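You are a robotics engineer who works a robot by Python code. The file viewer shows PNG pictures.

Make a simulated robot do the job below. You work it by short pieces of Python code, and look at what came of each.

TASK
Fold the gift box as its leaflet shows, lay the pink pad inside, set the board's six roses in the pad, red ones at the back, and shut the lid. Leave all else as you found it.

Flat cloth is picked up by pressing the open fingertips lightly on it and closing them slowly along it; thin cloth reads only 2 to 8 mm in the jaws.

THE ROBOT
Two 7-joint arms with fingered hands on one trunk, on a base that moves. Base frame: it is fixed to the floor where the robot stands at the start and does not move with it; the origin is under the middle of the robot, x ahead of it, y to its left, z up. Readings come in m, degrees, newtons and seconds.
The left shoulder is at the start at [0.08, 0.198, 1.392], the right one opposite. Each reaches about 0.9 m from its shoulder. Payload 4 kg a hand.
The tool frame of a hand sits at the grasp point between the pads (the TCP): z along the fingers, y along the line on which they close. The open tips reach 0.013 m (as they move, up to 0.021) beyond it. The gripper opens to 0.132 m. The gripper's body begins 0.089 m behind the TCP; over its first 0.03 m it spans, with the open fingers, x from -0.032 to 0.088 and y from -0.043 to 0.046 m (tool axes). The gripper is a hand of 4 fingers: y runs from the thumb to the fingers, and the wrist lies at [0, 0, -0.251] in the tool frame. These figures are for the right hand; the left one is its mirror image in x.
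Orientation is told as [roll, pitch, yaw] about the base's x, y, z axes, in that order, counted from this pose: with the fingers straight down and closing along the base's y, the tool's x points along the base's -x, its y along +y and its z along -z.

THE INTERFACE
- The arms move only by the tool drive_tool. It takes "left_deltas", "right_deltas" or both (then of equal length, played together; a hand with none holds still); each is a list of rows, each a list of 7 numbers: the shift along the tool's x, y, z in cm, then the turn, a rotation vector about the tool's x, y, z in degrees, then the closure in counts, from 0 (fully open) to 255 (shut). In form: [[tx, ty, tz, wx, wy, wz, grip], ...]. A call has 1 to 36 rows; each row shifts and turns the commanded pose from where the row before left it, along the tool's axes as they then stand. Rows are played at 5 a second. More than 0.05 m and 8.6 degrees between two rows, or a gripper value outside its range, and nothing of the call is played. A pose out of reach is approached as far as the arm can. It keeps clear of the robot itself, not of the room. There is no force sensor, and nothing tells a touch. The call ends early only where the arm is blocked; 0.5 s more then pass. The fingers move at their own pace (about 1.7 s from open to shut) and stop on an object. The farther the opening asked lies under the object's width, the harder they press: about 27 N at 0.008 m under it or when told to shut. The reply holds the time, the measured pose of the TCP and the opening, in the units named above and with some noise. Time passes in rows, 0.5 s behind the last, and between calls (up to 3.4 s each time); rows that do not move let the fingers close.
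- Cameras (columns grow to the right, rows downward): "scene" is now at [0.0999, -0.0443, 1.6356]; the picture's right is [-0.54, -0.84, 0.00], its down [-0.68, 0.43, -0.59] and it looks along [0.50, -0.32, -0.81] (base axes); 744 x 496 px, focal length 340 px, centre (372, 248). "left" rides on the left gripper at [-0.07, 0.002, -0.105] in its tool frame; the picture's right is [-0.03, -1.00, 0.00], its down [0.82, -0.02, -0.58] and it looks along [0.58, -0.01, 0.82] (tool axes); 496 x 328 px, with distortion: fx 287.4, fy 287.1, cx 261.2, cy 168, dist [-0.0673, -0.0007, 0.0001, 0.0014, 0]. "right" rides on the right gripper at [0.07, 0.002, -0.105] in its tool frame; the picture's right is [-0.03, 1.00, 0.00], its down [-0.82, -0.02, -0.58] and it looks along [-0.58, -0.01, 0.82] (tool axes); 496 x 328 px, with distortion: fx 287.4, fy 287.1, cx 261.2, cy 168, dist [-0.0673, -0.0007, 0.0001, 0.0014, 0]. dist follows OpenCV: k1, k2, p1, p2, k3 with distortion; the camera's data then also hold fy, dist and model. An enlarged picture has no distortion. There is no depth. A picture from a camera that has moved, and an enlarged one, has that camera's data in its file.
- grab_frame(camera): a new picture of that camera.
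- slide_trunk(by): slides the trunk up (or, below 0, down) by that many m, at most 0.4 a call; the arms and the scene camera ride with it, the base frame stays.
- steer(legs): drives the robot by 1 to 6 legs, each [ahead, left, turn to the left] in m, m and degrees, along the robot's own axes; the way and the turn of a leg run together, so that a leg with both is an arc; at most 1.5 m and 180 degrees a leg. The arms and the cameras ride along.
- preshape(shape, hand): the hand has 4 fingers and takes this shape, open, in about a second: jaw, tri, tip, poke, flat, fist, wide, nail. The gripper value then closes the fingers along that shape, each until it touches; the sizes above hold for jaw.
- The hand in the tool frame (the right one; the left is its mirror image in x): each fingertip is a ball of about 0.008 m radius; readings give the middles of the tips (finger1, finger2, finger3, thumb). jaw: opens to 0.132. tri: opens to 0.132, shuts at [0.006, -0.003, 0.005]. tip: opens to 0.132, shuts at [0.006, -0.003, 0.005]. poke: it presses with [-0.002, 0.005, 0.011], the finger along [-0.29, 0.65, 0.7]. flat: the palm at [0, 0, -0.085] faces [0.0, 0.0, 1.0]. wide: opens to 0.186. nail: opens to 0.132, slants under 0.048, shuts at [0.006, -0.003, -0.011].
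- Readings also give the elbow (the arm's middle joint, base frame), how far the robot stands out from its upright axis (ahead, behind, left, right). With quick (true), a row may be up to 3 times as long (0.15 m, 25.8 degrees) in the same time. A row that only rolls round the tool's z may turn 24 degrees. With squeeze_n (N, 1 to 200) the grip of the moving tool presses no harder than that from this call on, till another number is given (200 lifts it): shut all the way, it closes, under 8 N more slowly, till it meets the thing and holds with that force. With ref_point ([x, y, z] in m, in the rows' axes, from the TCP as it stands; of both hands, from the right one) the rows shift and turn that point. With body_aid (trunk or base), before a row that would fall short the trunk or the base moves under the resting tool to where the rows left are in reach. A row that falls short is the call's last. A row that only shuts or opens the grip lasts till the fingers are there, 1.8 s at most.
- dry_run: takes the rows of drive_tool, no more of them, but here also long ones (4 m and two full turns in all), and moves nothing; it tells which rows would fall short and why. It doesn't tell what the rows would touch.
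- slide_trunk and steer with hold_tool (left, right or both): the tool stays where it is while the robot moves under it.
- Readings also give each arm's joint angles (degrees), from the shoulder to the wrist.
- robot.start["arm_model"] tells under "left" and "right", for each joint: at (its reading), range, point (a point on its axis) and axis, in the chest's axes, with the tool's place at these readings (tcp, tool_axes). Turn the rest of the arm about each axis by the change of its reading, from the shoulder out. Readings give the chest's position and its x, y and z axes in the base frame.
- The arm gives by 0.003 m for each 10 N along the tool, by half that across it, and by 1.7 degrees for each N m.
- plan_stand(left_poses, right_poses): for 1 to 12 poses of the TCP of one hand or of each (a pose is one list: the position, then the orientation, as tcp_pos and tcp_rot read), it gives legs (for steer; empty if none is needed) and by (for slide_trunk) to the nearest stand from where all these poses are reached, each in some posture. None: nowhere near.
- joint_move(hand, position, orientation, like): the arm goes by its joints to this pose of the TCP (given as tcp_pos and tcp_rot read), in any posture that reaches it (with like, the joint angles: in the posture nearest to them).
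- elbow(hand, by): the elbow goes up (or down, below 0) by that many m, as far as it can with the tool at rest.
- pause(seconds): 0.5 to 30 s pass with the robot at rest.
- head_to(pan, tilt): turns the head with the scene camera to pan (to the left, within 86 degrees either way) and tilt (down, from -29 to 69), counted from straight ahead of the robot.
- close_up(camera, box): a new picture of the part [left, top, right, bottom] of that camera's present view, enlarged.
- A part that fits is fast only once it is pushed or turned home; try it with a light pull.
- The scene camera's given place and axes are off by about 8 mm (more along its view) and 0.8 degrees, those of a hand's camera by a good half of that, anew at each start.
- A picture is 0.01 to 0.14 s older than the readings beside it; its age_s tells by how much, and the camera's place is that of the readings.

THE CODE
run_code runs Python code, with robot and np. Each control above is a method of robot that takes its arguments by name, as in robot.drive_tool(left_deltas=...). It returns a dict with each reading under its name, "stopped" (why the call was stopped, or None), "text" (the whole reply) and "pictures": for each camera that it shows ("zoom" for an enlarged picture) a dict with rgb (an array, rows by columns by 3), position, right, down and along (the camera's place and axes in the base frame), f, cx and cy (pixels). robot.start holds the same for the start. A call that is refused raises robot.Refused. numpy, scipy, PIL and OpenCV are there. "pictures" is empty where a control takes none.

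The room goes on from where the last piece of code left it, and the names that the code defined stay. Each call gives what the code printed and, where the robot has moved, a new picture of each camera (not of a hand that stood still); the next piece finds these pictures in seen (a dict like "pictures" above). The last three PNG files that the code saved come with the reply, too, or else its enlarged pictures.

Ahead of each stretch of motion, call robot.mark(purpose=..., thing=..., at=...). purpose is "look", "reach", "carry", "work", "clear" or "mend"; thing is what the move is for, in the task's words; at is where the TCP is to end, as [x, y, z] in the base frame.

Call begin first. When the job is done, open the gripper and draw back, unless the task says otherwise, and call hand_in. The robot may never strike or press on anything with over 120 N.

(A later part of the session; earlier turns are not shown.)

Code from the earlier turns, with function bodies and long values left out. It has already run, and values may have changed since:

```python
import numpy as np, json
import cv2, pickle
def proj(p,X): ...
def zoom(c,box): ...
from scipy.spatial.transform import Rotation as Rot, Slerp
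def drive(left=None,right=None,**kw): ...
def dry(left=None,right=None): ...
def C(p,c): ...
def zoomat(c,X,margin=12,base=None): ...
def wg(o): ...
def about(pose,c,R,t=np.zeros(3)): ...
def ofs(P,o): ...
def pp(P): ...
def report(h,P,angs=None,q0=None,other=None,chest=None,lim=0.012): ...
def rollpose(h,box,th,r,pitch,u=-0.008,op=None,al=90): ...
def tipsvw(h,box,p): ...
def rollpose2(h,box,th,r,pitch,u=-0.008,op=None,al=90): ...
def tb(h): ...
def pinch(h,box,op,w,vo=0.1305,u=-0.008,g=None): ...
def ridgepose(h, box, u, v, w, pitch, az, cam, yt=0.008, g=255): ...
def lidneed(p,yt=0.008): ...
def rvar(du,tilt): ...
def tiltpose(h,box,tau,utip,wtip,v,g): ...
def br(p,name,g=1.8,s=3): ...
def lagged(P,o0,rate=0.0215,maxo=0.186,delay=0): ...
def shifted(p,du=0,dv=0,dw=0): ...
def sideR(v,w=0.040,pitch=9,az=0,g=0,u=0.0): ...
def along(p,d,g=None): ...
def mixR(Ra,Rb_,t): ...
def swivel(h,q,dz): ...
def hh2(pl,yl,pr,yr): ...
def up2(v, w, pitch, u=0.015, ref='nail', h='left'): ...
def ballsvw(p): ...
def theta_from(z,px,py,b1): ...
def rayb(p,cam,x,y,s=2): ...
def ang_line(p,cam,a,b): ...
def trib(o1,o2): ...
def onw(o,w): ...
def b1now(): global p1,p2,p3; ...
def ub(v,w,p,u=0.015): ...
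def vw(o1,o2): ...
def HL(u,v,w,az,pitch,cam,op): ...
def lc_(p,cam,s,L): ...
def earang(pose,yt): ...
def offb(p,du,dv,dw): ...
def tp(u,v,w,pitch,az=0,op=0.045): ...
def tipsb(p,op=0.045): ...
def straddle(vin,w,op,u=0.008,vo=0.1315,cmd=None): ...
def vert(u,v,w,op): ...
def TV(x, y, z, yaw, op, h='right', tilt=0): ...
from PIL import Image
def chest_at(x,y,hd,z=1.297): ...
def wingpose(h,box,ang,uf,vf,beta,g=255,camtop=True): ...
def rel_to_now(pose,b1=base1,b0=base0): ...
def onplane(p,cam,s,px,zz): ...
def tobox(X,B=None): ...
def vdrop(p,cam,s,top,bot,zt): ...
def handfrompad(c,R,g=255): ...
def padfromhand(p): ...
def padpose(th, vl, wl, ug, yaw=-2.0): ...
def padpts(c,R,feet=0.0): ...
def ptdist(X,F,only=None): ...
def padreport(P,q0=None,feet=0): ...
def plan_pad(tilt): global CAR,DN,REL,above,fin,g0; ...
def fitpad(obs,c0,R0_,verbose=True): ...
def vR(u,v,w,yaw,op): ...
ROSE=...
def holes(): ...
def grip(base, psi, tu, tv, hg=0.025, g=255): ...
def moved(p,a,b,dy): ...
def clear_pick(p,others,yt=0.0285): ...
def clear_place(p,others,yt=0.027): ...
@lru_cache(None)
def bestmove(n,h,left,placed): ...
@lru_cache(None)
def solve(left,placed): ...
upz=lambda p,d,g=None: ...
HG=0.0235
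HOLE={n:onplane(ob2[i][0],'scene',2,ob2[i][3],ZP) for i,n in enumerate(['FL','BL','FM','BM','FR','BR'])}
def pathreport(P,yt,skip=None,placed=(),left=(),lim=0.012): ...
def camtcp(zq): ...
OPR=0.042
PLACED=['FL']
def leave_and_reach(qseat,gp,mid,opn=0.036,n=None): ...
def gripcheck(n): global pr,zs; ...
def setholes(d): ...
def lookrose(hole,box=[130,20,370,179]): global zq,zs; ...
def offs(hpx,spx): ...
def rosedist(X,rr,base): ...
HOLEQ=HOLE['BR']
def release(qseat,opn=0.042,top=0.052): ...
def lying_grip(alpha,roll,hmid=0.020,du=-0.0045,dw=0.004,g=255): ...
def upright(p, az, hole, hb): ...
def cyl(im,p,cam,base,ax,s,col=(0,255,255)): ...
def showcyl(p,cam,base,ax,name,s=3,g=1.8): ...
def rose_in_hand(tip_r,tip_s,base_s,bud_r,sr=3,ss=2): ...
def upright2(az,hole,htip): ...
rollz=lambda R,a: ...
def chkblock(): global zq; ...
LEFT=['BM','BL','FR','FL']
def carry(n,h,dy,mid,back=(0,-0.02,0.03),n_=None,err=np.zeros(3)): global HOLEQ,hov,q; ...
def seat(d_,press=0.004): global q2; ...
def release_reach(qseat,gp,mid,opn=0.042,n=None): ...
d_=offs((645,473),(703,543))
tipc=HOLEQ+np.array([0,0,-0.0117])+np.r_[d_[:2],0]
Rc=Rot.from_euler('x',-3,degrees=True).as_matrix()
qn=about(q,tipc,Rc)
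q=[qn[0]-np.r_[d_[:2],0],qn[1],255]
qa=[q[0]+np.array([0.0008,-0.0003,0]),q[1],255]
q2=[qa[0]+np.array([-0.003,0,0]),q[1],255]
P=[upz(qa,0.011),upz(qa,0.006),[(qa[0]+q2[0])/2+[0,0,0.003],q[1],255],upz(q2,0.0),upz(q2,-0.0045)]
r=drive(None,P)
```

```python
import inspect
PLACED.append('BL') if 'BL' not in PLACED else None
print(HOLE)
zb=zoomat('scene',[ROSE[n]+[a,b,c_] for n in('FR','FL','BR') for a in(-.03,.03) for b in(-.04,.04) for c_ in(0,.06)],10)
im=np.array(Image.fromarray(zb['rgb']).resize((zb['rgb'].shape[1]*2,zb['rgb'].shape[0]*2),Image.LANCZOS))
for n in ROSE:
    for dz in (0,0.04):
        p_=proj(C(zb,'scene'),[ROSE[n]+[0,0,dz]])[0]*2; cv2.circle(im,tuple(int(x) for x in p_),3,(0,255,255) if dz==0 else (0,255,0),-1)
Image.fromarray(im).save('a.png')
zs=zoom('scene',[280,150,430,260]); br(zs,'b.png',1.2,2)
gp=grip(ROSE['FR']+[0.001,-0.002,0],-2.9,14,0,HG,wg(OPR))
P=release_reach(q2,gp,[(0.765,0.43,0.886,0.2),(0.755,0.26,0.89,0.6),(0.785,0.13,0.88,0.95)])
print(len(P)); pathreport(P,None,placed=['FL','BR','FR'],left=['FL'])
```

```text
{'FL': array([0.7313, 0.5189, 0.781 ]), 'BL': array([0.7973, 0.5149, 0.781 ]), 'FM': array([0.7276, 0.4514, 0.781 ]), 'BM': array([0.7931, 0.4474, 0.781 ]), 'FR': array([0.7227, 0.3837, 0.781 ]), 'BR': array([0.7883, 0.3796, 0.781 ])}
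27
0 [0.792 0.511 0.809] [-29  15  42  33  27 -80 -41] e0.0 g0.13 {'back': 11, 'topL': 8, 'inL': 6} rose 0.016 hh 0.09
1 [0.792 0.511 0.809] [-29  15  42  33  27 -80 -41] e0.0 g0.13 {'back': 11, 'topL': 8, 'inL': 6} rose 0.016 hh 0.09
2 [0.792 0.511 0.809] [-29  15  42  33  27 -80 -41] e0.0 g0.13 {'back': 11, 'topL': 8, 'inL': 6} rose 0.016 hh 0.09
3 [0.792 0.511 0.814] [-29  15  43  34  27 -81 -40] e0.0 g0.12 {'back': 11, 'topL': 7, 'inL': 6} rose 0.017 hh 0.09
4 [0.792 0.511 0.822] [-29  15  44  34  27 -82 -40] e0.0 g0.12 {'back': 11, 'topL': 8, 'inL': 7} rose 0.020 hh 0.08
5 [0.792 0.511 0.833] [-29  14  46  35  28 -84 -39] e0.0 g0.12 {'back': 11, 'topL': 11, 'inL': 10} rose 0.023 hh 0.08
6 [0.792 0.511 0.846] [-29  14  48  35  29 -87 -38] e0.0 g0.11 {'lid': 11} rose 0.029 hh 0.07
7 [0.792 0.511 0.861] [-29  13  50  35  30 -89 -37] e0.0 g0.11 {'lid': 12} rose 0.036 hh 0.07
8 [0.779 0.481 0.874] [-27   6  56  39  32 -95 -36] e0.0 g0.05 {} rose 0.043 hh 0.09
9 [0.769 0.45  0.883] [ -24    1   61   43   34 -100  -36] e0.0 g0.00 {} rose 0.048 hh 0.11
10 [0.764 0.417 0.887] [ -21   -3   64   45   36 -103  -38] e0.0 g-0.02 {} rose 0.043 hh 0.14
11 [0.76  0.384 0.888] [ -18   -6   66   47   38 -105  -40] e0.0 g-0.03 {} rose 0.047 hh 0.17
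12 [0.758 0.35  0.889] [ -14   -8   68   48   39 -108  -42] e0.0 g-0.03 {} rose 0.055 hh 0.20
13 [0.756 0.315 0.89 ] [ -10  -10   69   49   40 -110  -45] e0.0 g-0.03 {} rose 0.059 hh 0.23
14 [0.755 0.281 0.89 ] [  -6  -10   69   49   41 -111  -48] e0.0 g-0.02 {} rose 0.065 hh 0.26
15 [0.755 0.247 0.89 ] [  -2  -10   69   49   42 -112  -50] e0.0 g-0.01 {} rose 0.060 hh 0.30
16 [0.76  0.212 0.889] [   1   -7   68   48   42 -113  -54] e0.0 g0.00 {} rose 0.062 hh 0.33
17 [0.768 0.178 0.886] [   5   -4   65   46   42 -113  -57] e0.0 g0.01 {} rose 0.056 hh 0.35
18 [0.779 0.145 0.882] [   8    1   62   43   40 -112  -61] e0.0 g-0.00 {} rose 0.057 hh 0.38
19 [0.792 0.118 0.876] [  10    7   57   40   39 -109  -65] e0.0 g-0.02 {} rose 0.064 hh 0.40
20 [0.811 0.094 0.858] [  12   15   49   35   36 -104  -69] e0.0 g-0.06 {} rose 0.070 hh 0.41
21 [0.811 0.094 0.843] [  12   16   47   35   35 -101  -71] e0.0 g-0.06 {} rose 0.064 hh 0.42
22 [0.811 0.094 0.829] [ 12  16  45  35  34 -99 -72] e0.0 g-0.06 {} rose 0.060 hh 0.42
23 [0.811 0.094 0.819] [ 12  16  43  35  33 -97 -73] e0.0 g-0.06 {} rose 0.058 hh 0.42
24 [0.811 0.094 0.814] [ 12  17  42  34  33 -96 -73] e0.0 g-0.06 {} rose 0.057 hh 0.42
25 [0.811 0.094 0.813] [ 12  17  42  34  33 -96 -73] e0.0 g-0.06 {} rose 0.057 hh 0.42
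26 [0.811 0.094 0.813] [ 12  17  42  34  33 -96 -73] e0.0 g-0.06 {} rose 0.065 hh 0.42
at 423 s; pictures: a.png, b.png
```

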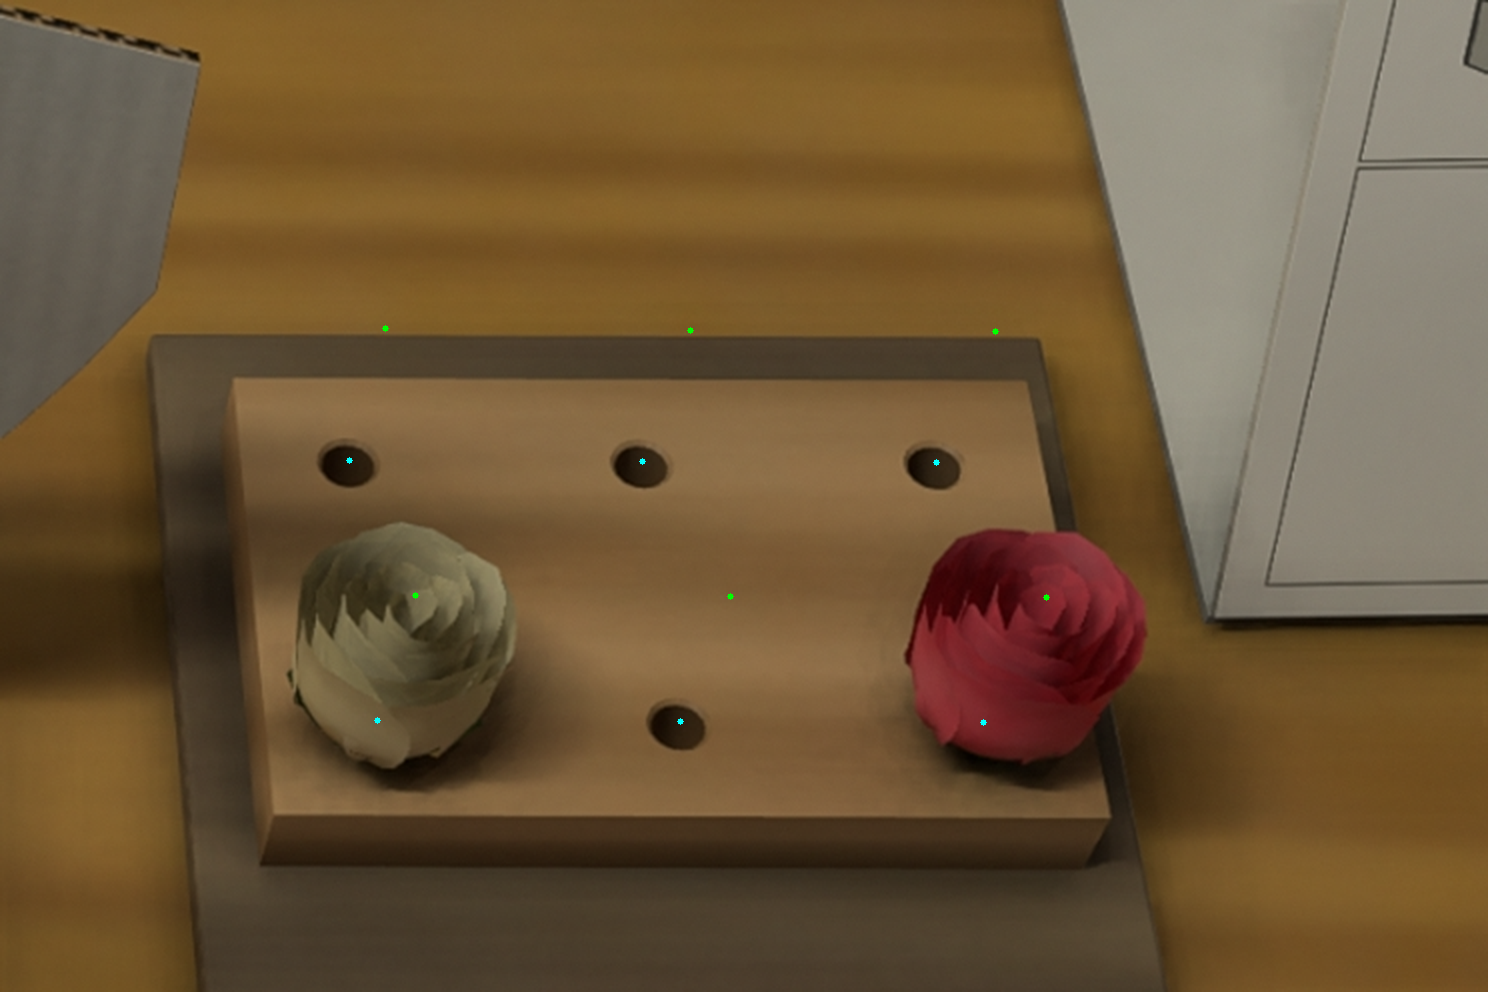

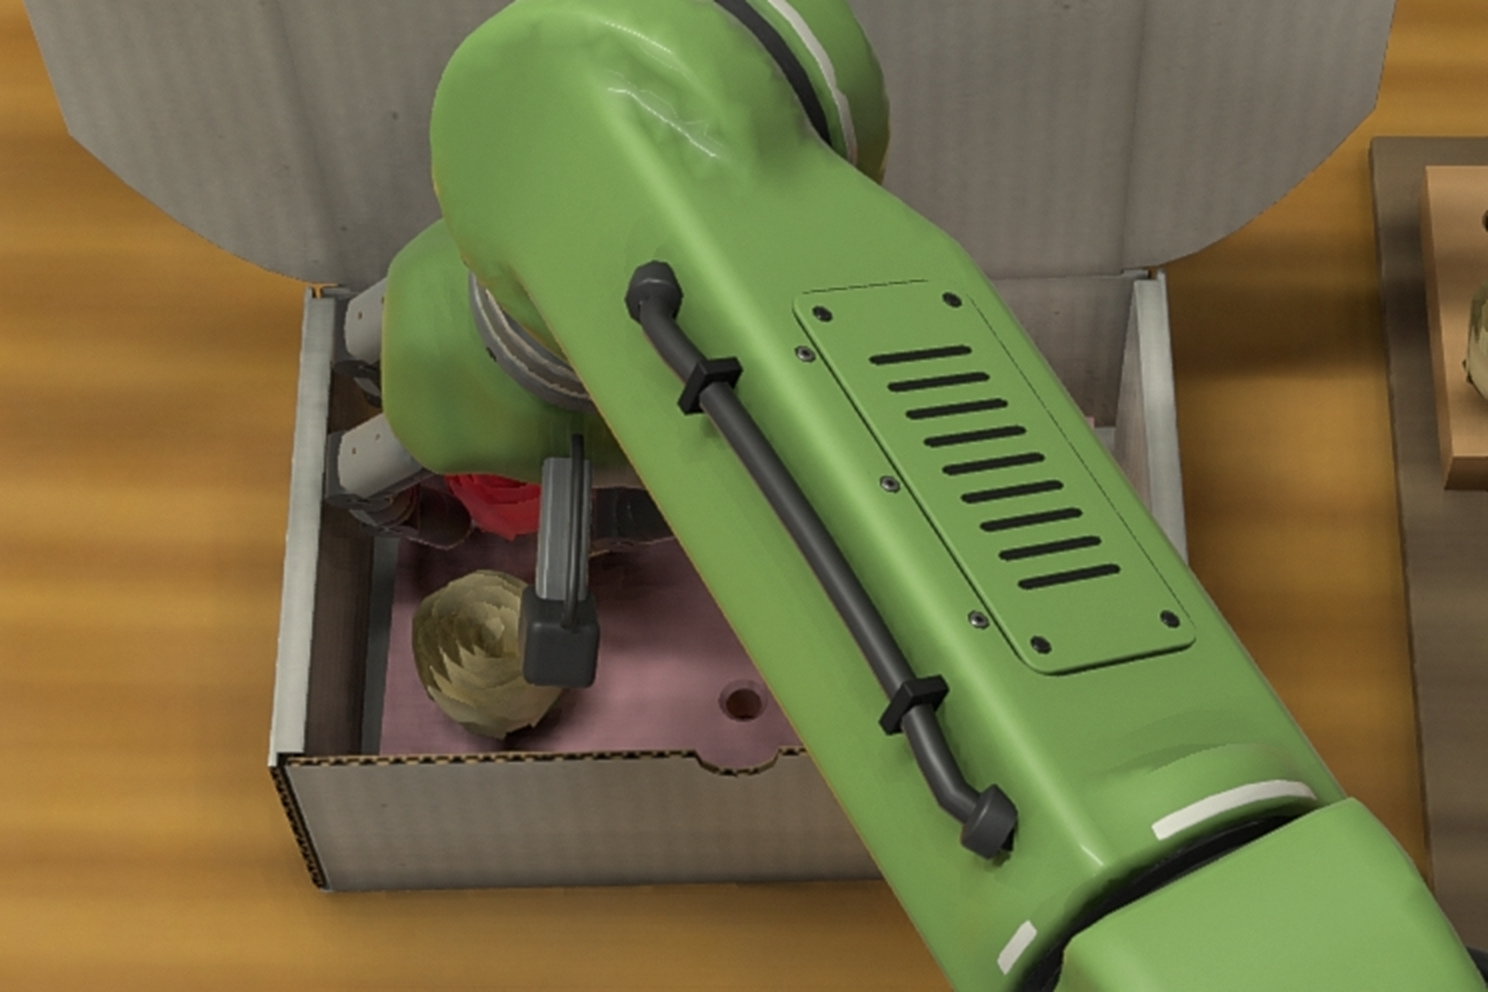

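```python
dry(None,P)
robot.mark(purpose='clear',thing='red rose (back left)',at=[float(x) for x in P[7][0]])
r=drive(None,P[:8])
zq=zoom('right',[100,0,400,199]); br(zq,'a.png',1.6,2)
zs=zoom('scene',[280,150,430,260]); br(zs,'b.png',1.2,2)
```

```text
every row is in reach
right fingertips at the last pose, as now bent (base frame): [[0.795, 0.115, 0.804], [0.83, 0.113, 0.813], [0.828, 0.076, 0.814], [0.792, 0.078, 0.805]]
t 425.0 stopped: None base [0.1807, 0.4273, -2.9] chest z 1.2889
  left [0.832  0.6126 1.0055] [-1.2, -20.1, -89.7] open 0.0272 | err mm [ 1.   1.9 -0.4] deg 0.3 q [10.5, 36.2, 58.2, 10.3, 72.6, -137.2, 49.9]
  right [0.7907 0.5118 0.8589] [14.2, -19.1, -3.3] open 0.0426 | err mm [-1.7  1.  -1.9] deg 0.1 q [-29.3, 11.9, 50.8, 36.0, 29.5, -89.4, -36.4]
at 425 s; pictures: scene, right, a.png, b.png
```

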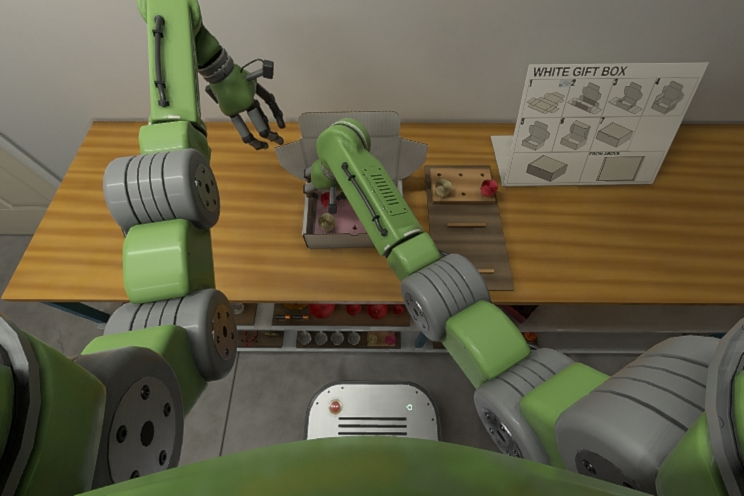

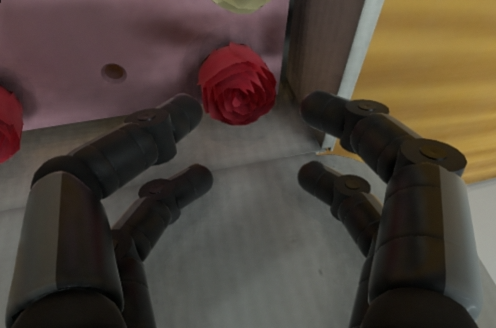

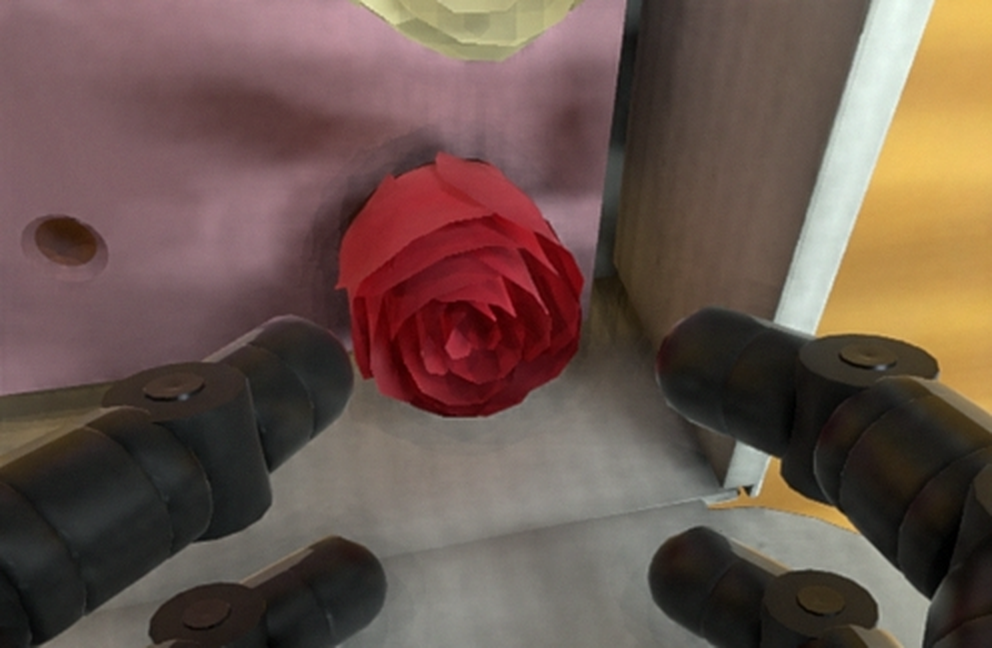

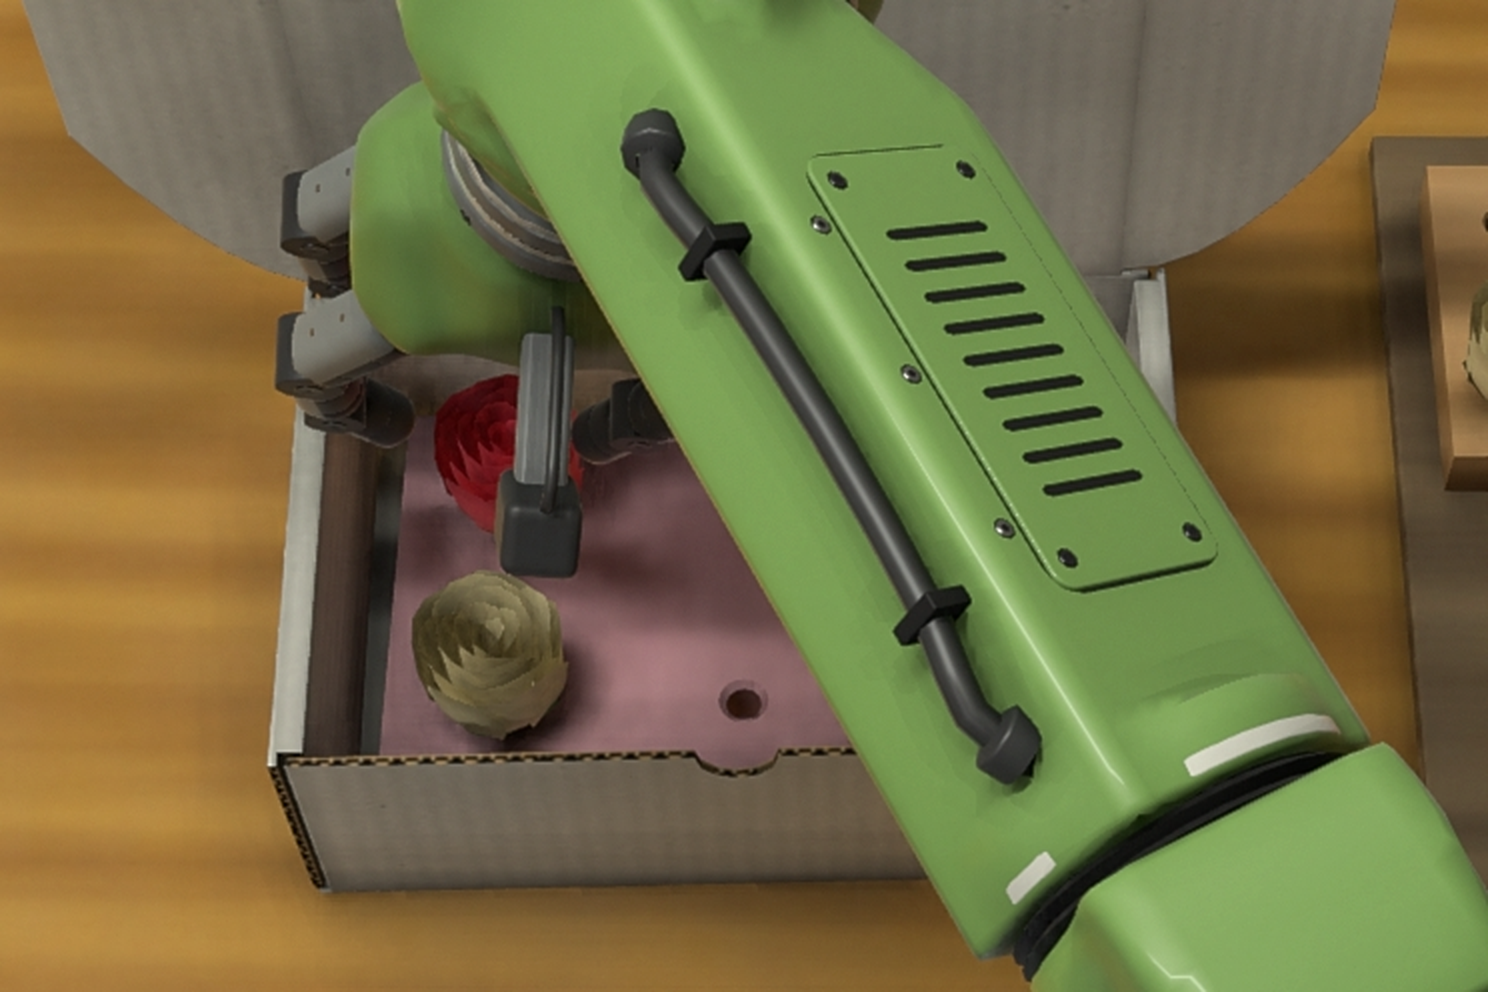

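```python
robot.mark(purpose='reach',thing='red rose',at=[float(x) for x in gp[0]])
r=drive(None,P[8:]); gripcheck('FR')
```

```text
t 430.8 stopped: None base [0.1807, 0.4273, -2.9] chest z 1.2894
  left [0.8313 0.6112 1.0068] [-1.3, -19.9, -89.7] open 0.0272 | err mm [0.3 0.5 0.9] deg 0.3 q [10.5, 36.1, 58.3, 10.3, 72.6, -137.2, 49.9]
  right [0.8108 0.0953 0.814 ] [0.6, -14.3, -3.3] open 0.0257 | err mm [-0.6  1.5  1.1] deg 0.5 q [12.1, 14.1, 45.8, 34.3, 32.6, -96.1, -72.7]
[[0.0178, 0.0176, 0.0047], [-0.018, 0.0185, 0.0057], [-0.0181, -0.0198, 0.004], [0.0199, -0.0191, 0.0036]]
[[-0.0158  0.018   0.0202]
 [ 0.0191  0.0169  0.0281]
 [ 0.0167 -0.0213  0.0294]
 [-0.0201 -0.0185  0.0204]] [0.024  0.0255 0.0271 0.0273]
[-0.0013 -0.0004 -0.    ]
at 431 s; pictures: scene, right, b.png, a.png
```

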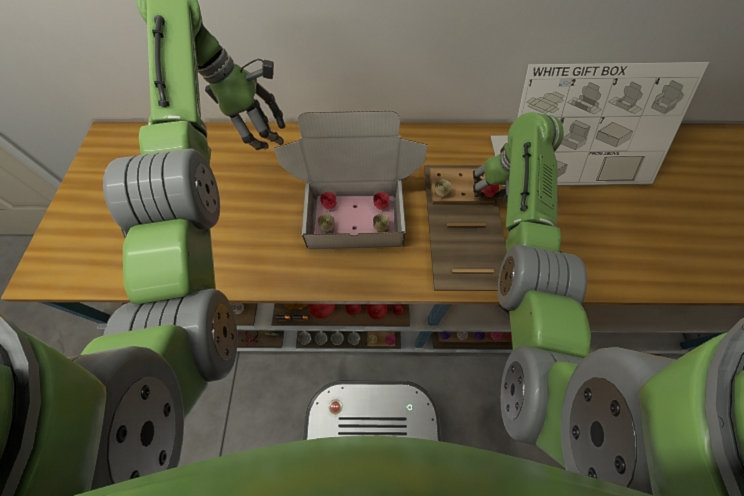

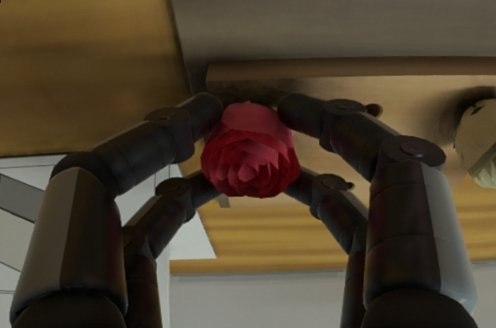

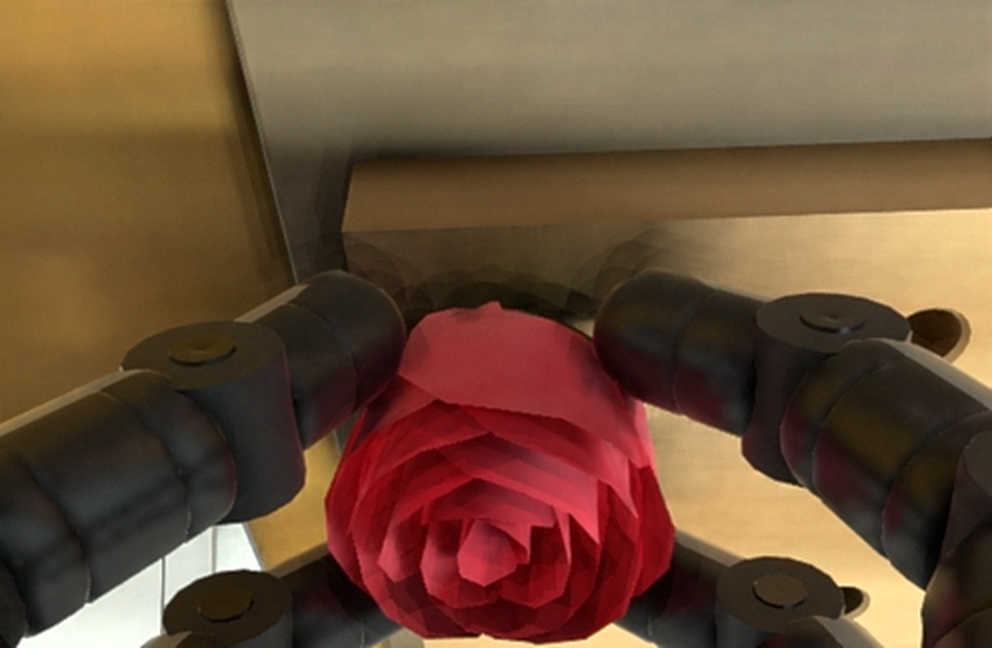

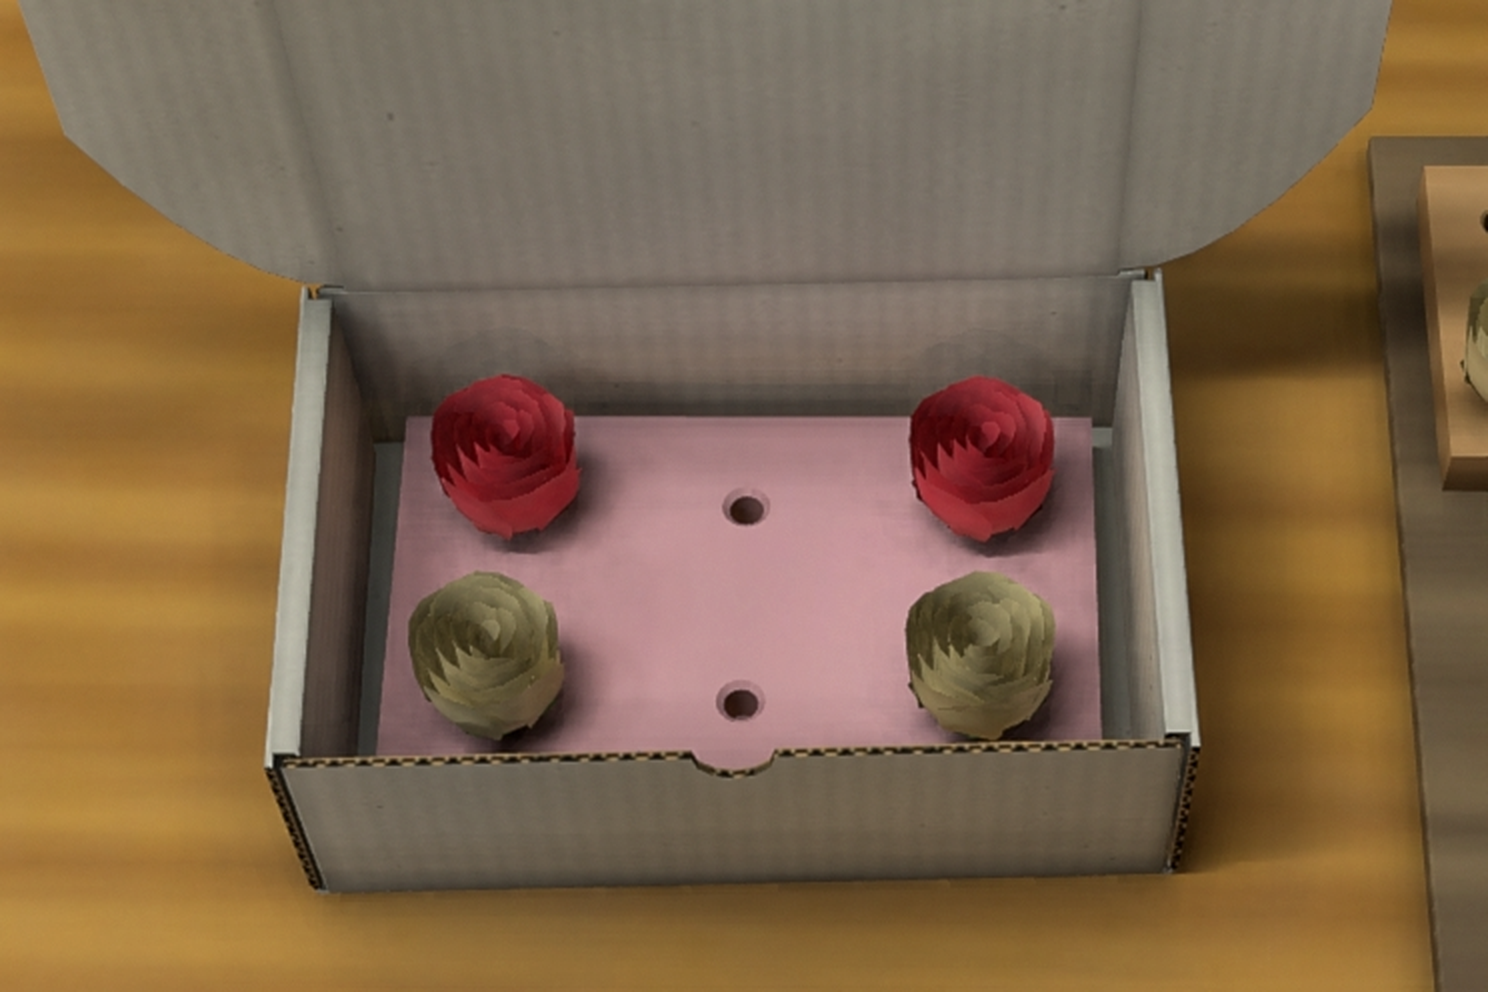

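```python
setholes({'BM':(746,507),'FM':(740,700)})
LEFT.remove('FR')
ROSE['FR']=np.array([0.8112,0.0945,0.785])
P=carry('FR','BM',1.5,[(0.778,0.15,0.893,0.3),(0.757,0.27,0.895,0.6),(0.766,0.385,0.888,0.9)],back=(-0.008,-0.012,0.03),err=np.array([-0.001,0,0]))
print(len(P)); pathreport(P,0.0195,placed=PLACED,left=LEFT)
qq=[q[0],q[1],255]; pathreport([upz(qq,-0.0035)],0.0195,placed=PLACED); pathreport(release(qq),None,placed=PLACED)
dry(None,P)
```

```text
BM [-2.4 -0.6 -0. ] FM [-2.3 -1.5 -0. ] 
18
0 [0.811 0.094 0.818] [ 12  16  45  33  33 -96 -73] e0.0 g-0.06 {} rose 0.064 hh 0.42
1 [0.811 0.094 0.828] [ 12  15  47  34  34 -98 -72] e0.0 g-0.06 {} rose 0.067 hh 0.42
2 [0.811 0.094 0.843] [  12   15   49   34   35 -101  -71] e0.0 g-0.05 {} rose 0.071 hh 0.42
3 [0.811 0.094 0.875] [  12   14   53   34   37 -106  -68] e0.0 g-0.05 {} rose 0.085 hh 0.41
4 [0.793 0.121 0.889] [  10    6   61   38   39 -111  -64] e0.0 g-0.02 {} rose 0.077 hh 0.39
5 [0.776 0.157 0.893] [   6   -1   66   41   40 -114  -59] e0.0 g0.00 {} rose 0.066 hh 0.36
6 [0.767 0.19  0.894] [   2   -4   69   43   39 -114  -54] e0.0 g0.00 {} rose 0.063 hh 0.33
7 [0.761 0.226 0.895] [  -2   -7   70   44   38 -115  -50] e0.0 g-0.00 {} rose 0.065 hh 0.30
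8 [0.757 0.261 0.895] [  -7   -8   71   44   37 -115  -46] e0.0 g-0.02 {} rose 0.068 hh 0.27
9 [0.758 0.296 0.895] [ -11   -6   71   43   36 -115  -42] e0.0 g-0.02 {} rose 0.075 hh 0.24
10 [0.76  0.332 0.893] [ -16   -4   69   41   35 -114  -38] e0.0 g-0.02 {} rose 0.058 hh 0.20
11 [0.764 0.367 0.89 ] [ -20    0   67   39   33 -112  -35] e0.0 g-0.00 {} rose 0.053 hh 0.17
12 [0.77  0.402 0.885] [ -23    5   63   36   31 -110  -33] e0.0 g0.03 {} rose 0.049 hh 0.14
13 [0.781 0.433 0.874] [ -26   12   57   32   28 -106  -32] e0.0 g0.09 {} rose 0.041 hh 0.11
14 [0.79  0.446 0.843] [-27  17  49  29  25 -99 -34] e0.0 g0.13 {} rose 0.025 hh 0.10
15 [0.79  0.446 0.835] [-27  17  48  29  24 -98 -34] e0.0 g0.13 {} rose 0.022 hh 0.10
16 [0.79  0.446 0.83 ] [-27  17  47  29  24 -97 -34] e0.0 g0.14 {} rose 0.020 hh 0.10
17 [0.79  0.446 0.829] [-27  17  47  29  24 -97 -34] e0.0 g0.14 {} rose 0.020 hh 0.10
0 [0.79  0.446 0.805] [-27  19  43  29  22 -93 -36] e0.0 g0.15 {} rose 0.010 hh 0.10
0 [0.79  0.446 0.807] [-27  19  43  29  22 -93 -36] e0.0 g0.15 {} rose 0.004 hh 0.10
1 [0.79  0.446 0.807] [-27  19  43  29  22 -93 -36] e0.0 g0.15 {} rose 0.004 hh 0.10
2 [0.79  0.446 0.807] [-27  19  43  29  22 -93 -36] e0.0 g0.15 {} rose 0.004 hh 0.10
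3 [0.79  0.446 0.812] [-27  18  44  29  23 -94 -35] e0.0 g0.14 {} rose 0.006 hh 0.10
4 [0.79  0.446 0.82 ] [-27  18  45  30  23 -96 -35] e0.0 g0.14 {} rose 0.010 hh 0.10
5 [0.79  0.446 0.831] [-27  17  47  30  24 -98 -34] e0.0 g0.14 {} rose 0.013 hh 0.10
6 [0.79  0.446 0.844] [ -27   17   49   30   25 -100  -33] e0.0 g0.13 {} rose 0.018 hh 0.10
7 [0.79  0.446 0.859] [ -27   17   51   30   26 -102  -32] e0.0 g0.13 {} rose 0.028 hh 0.09
every row is in reach
right fingertips at the last pose, as now bent (base frame): [[0.774, 0.465, 0.82], [0.809, 0.464, 0.828], [0.808, 0.426, 0.829], [0.772, 0.427, 0.82]]
at 431 s; pictures: scene
```

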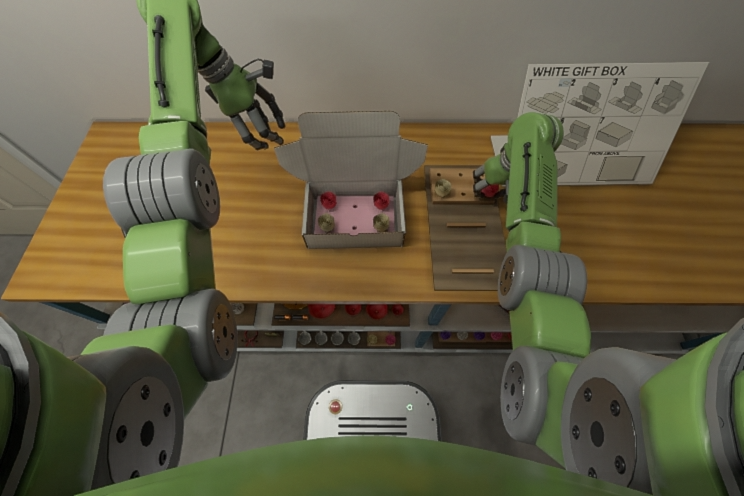

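```python
robot.mark(purpose='carry',thing='red rose',at=[float(x) for x in q[0]])
r=drive(None,P); lookrose(HOLEQ)
```

```text
t 435.5 stopped: None base [0.1807, 0.4273, -2.9] chest z 1.288
  left [0.8319 0.6126 1.0054] [-1.4, -20.2, -89.7] open 0.0272 | err mm [ 0.9  1.9 -0.5] deg 0.3 q [10.5, 36.3, 58.4, 10.1, 72.7, -137.4, 50.1]
  right [0.7901 0.448  0.8311] [0.5, -14.2, -1.6] open 0.0258 | err mm [0.2 1.9 2.2] deg 0.3 q [-27.6, 16.5, 48.4, 29.3, 23.7, -97.2, -33.8]
[753. 477.]
[762. 525.]
tcp-cmd [-0.6  0.9 -0.2]
at 435 s; pictures: scene, right, b.png, a.png
```

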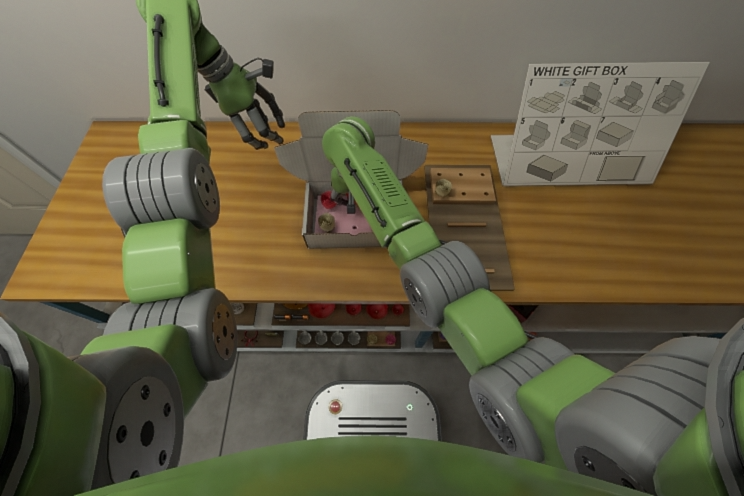

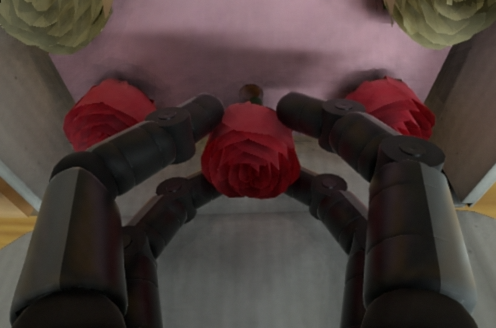

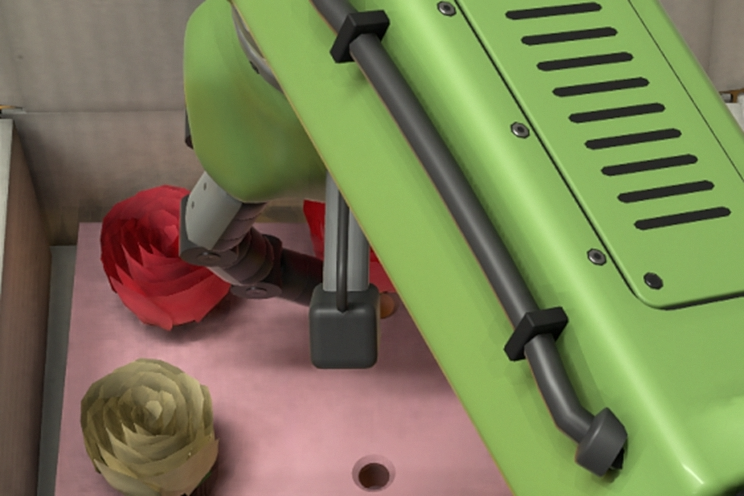

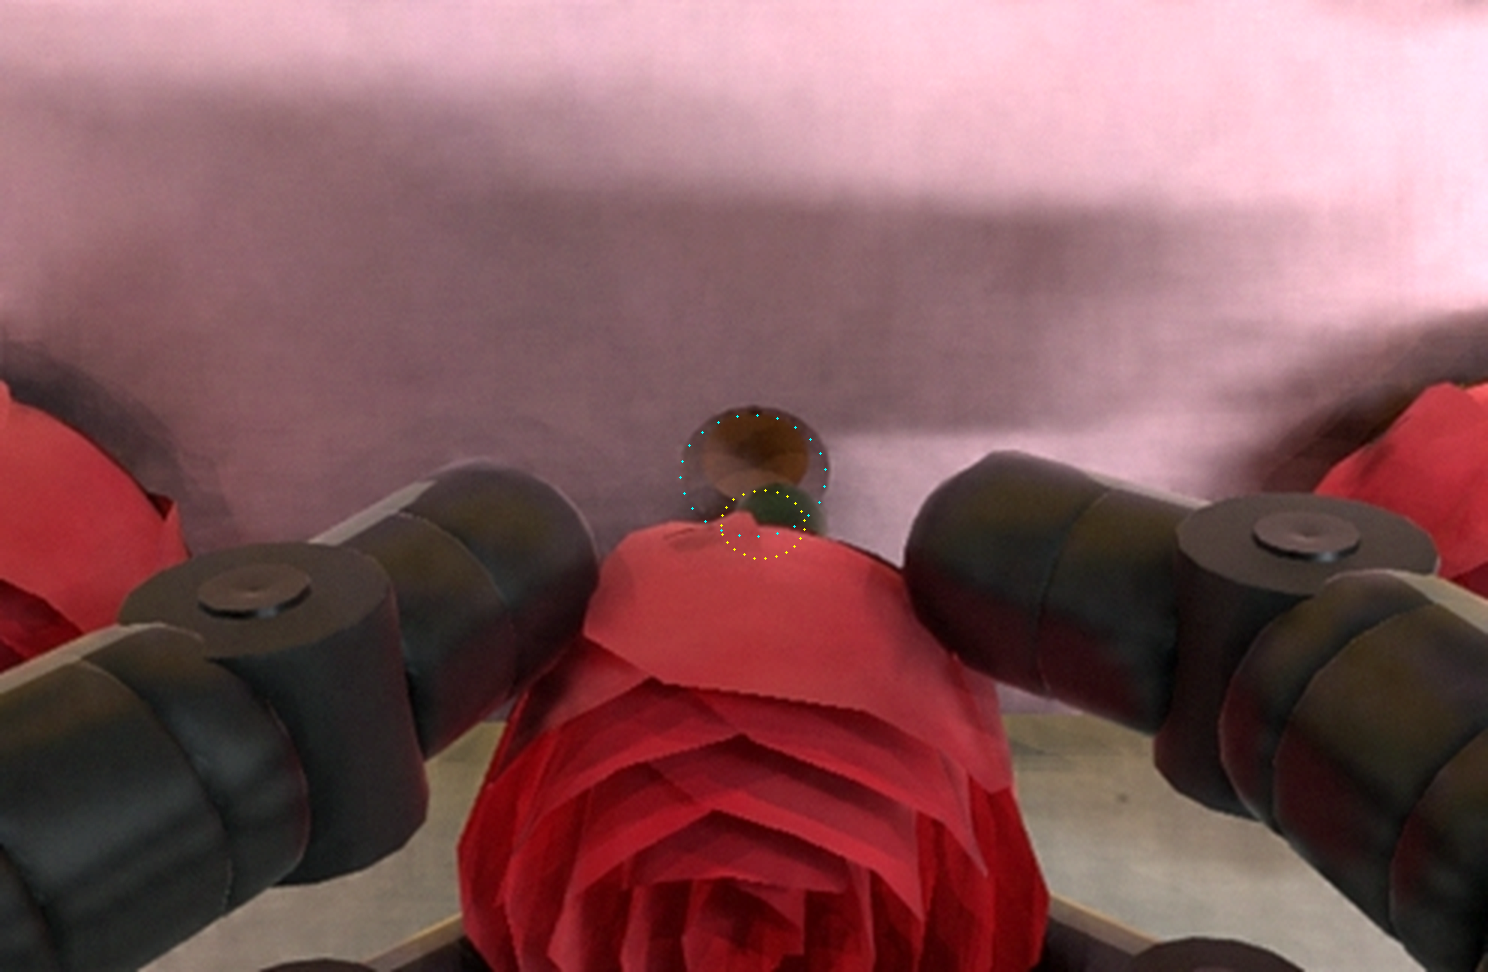

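```python
d_=offs((755,469),(779,517))
P=seat(d_*0.8,0.0035)
robot.mark(purpose='carry',thing='red rose',at=[float(x) for x in q2[0]])
r=drive(None,P); zq=zoom('right',[100,0,400,199]); br(zq,'a.png',1.6,2); print(camtcp(zq))
zs=zoom('scene',[280,150,430,260]); br(zs,'b.png',1.2,2)
```

```text
stem-hole mm [-0.4  2.2  8.1]
t 437.0 stopped: None base [0.1807, 0.4273, -2.9] chest z 1.2876
  left [0.8307 0.6132 1.006 ] [-1.3, -20.2, -89.7] open 0.0272 | err mm [-0.3  2.5  0.1] deg 0.3 q [10.5, 36.3, 58.2, 10.1, 72.7, -137.3, 50.0]
  right [0.7902 0.4446 0.8082] [0.5, -14.3, -1.6] open 0.0258 | err mm [-0.1  0.3  2.8] deg 0.4 q [-27.3, 17.2, 45.2, 28.9, 22.1, -93.3, -35.5]
[0.7906 0.4433 0.8082]
at 437 s; pictures: scene, right, a.png, b.png
```

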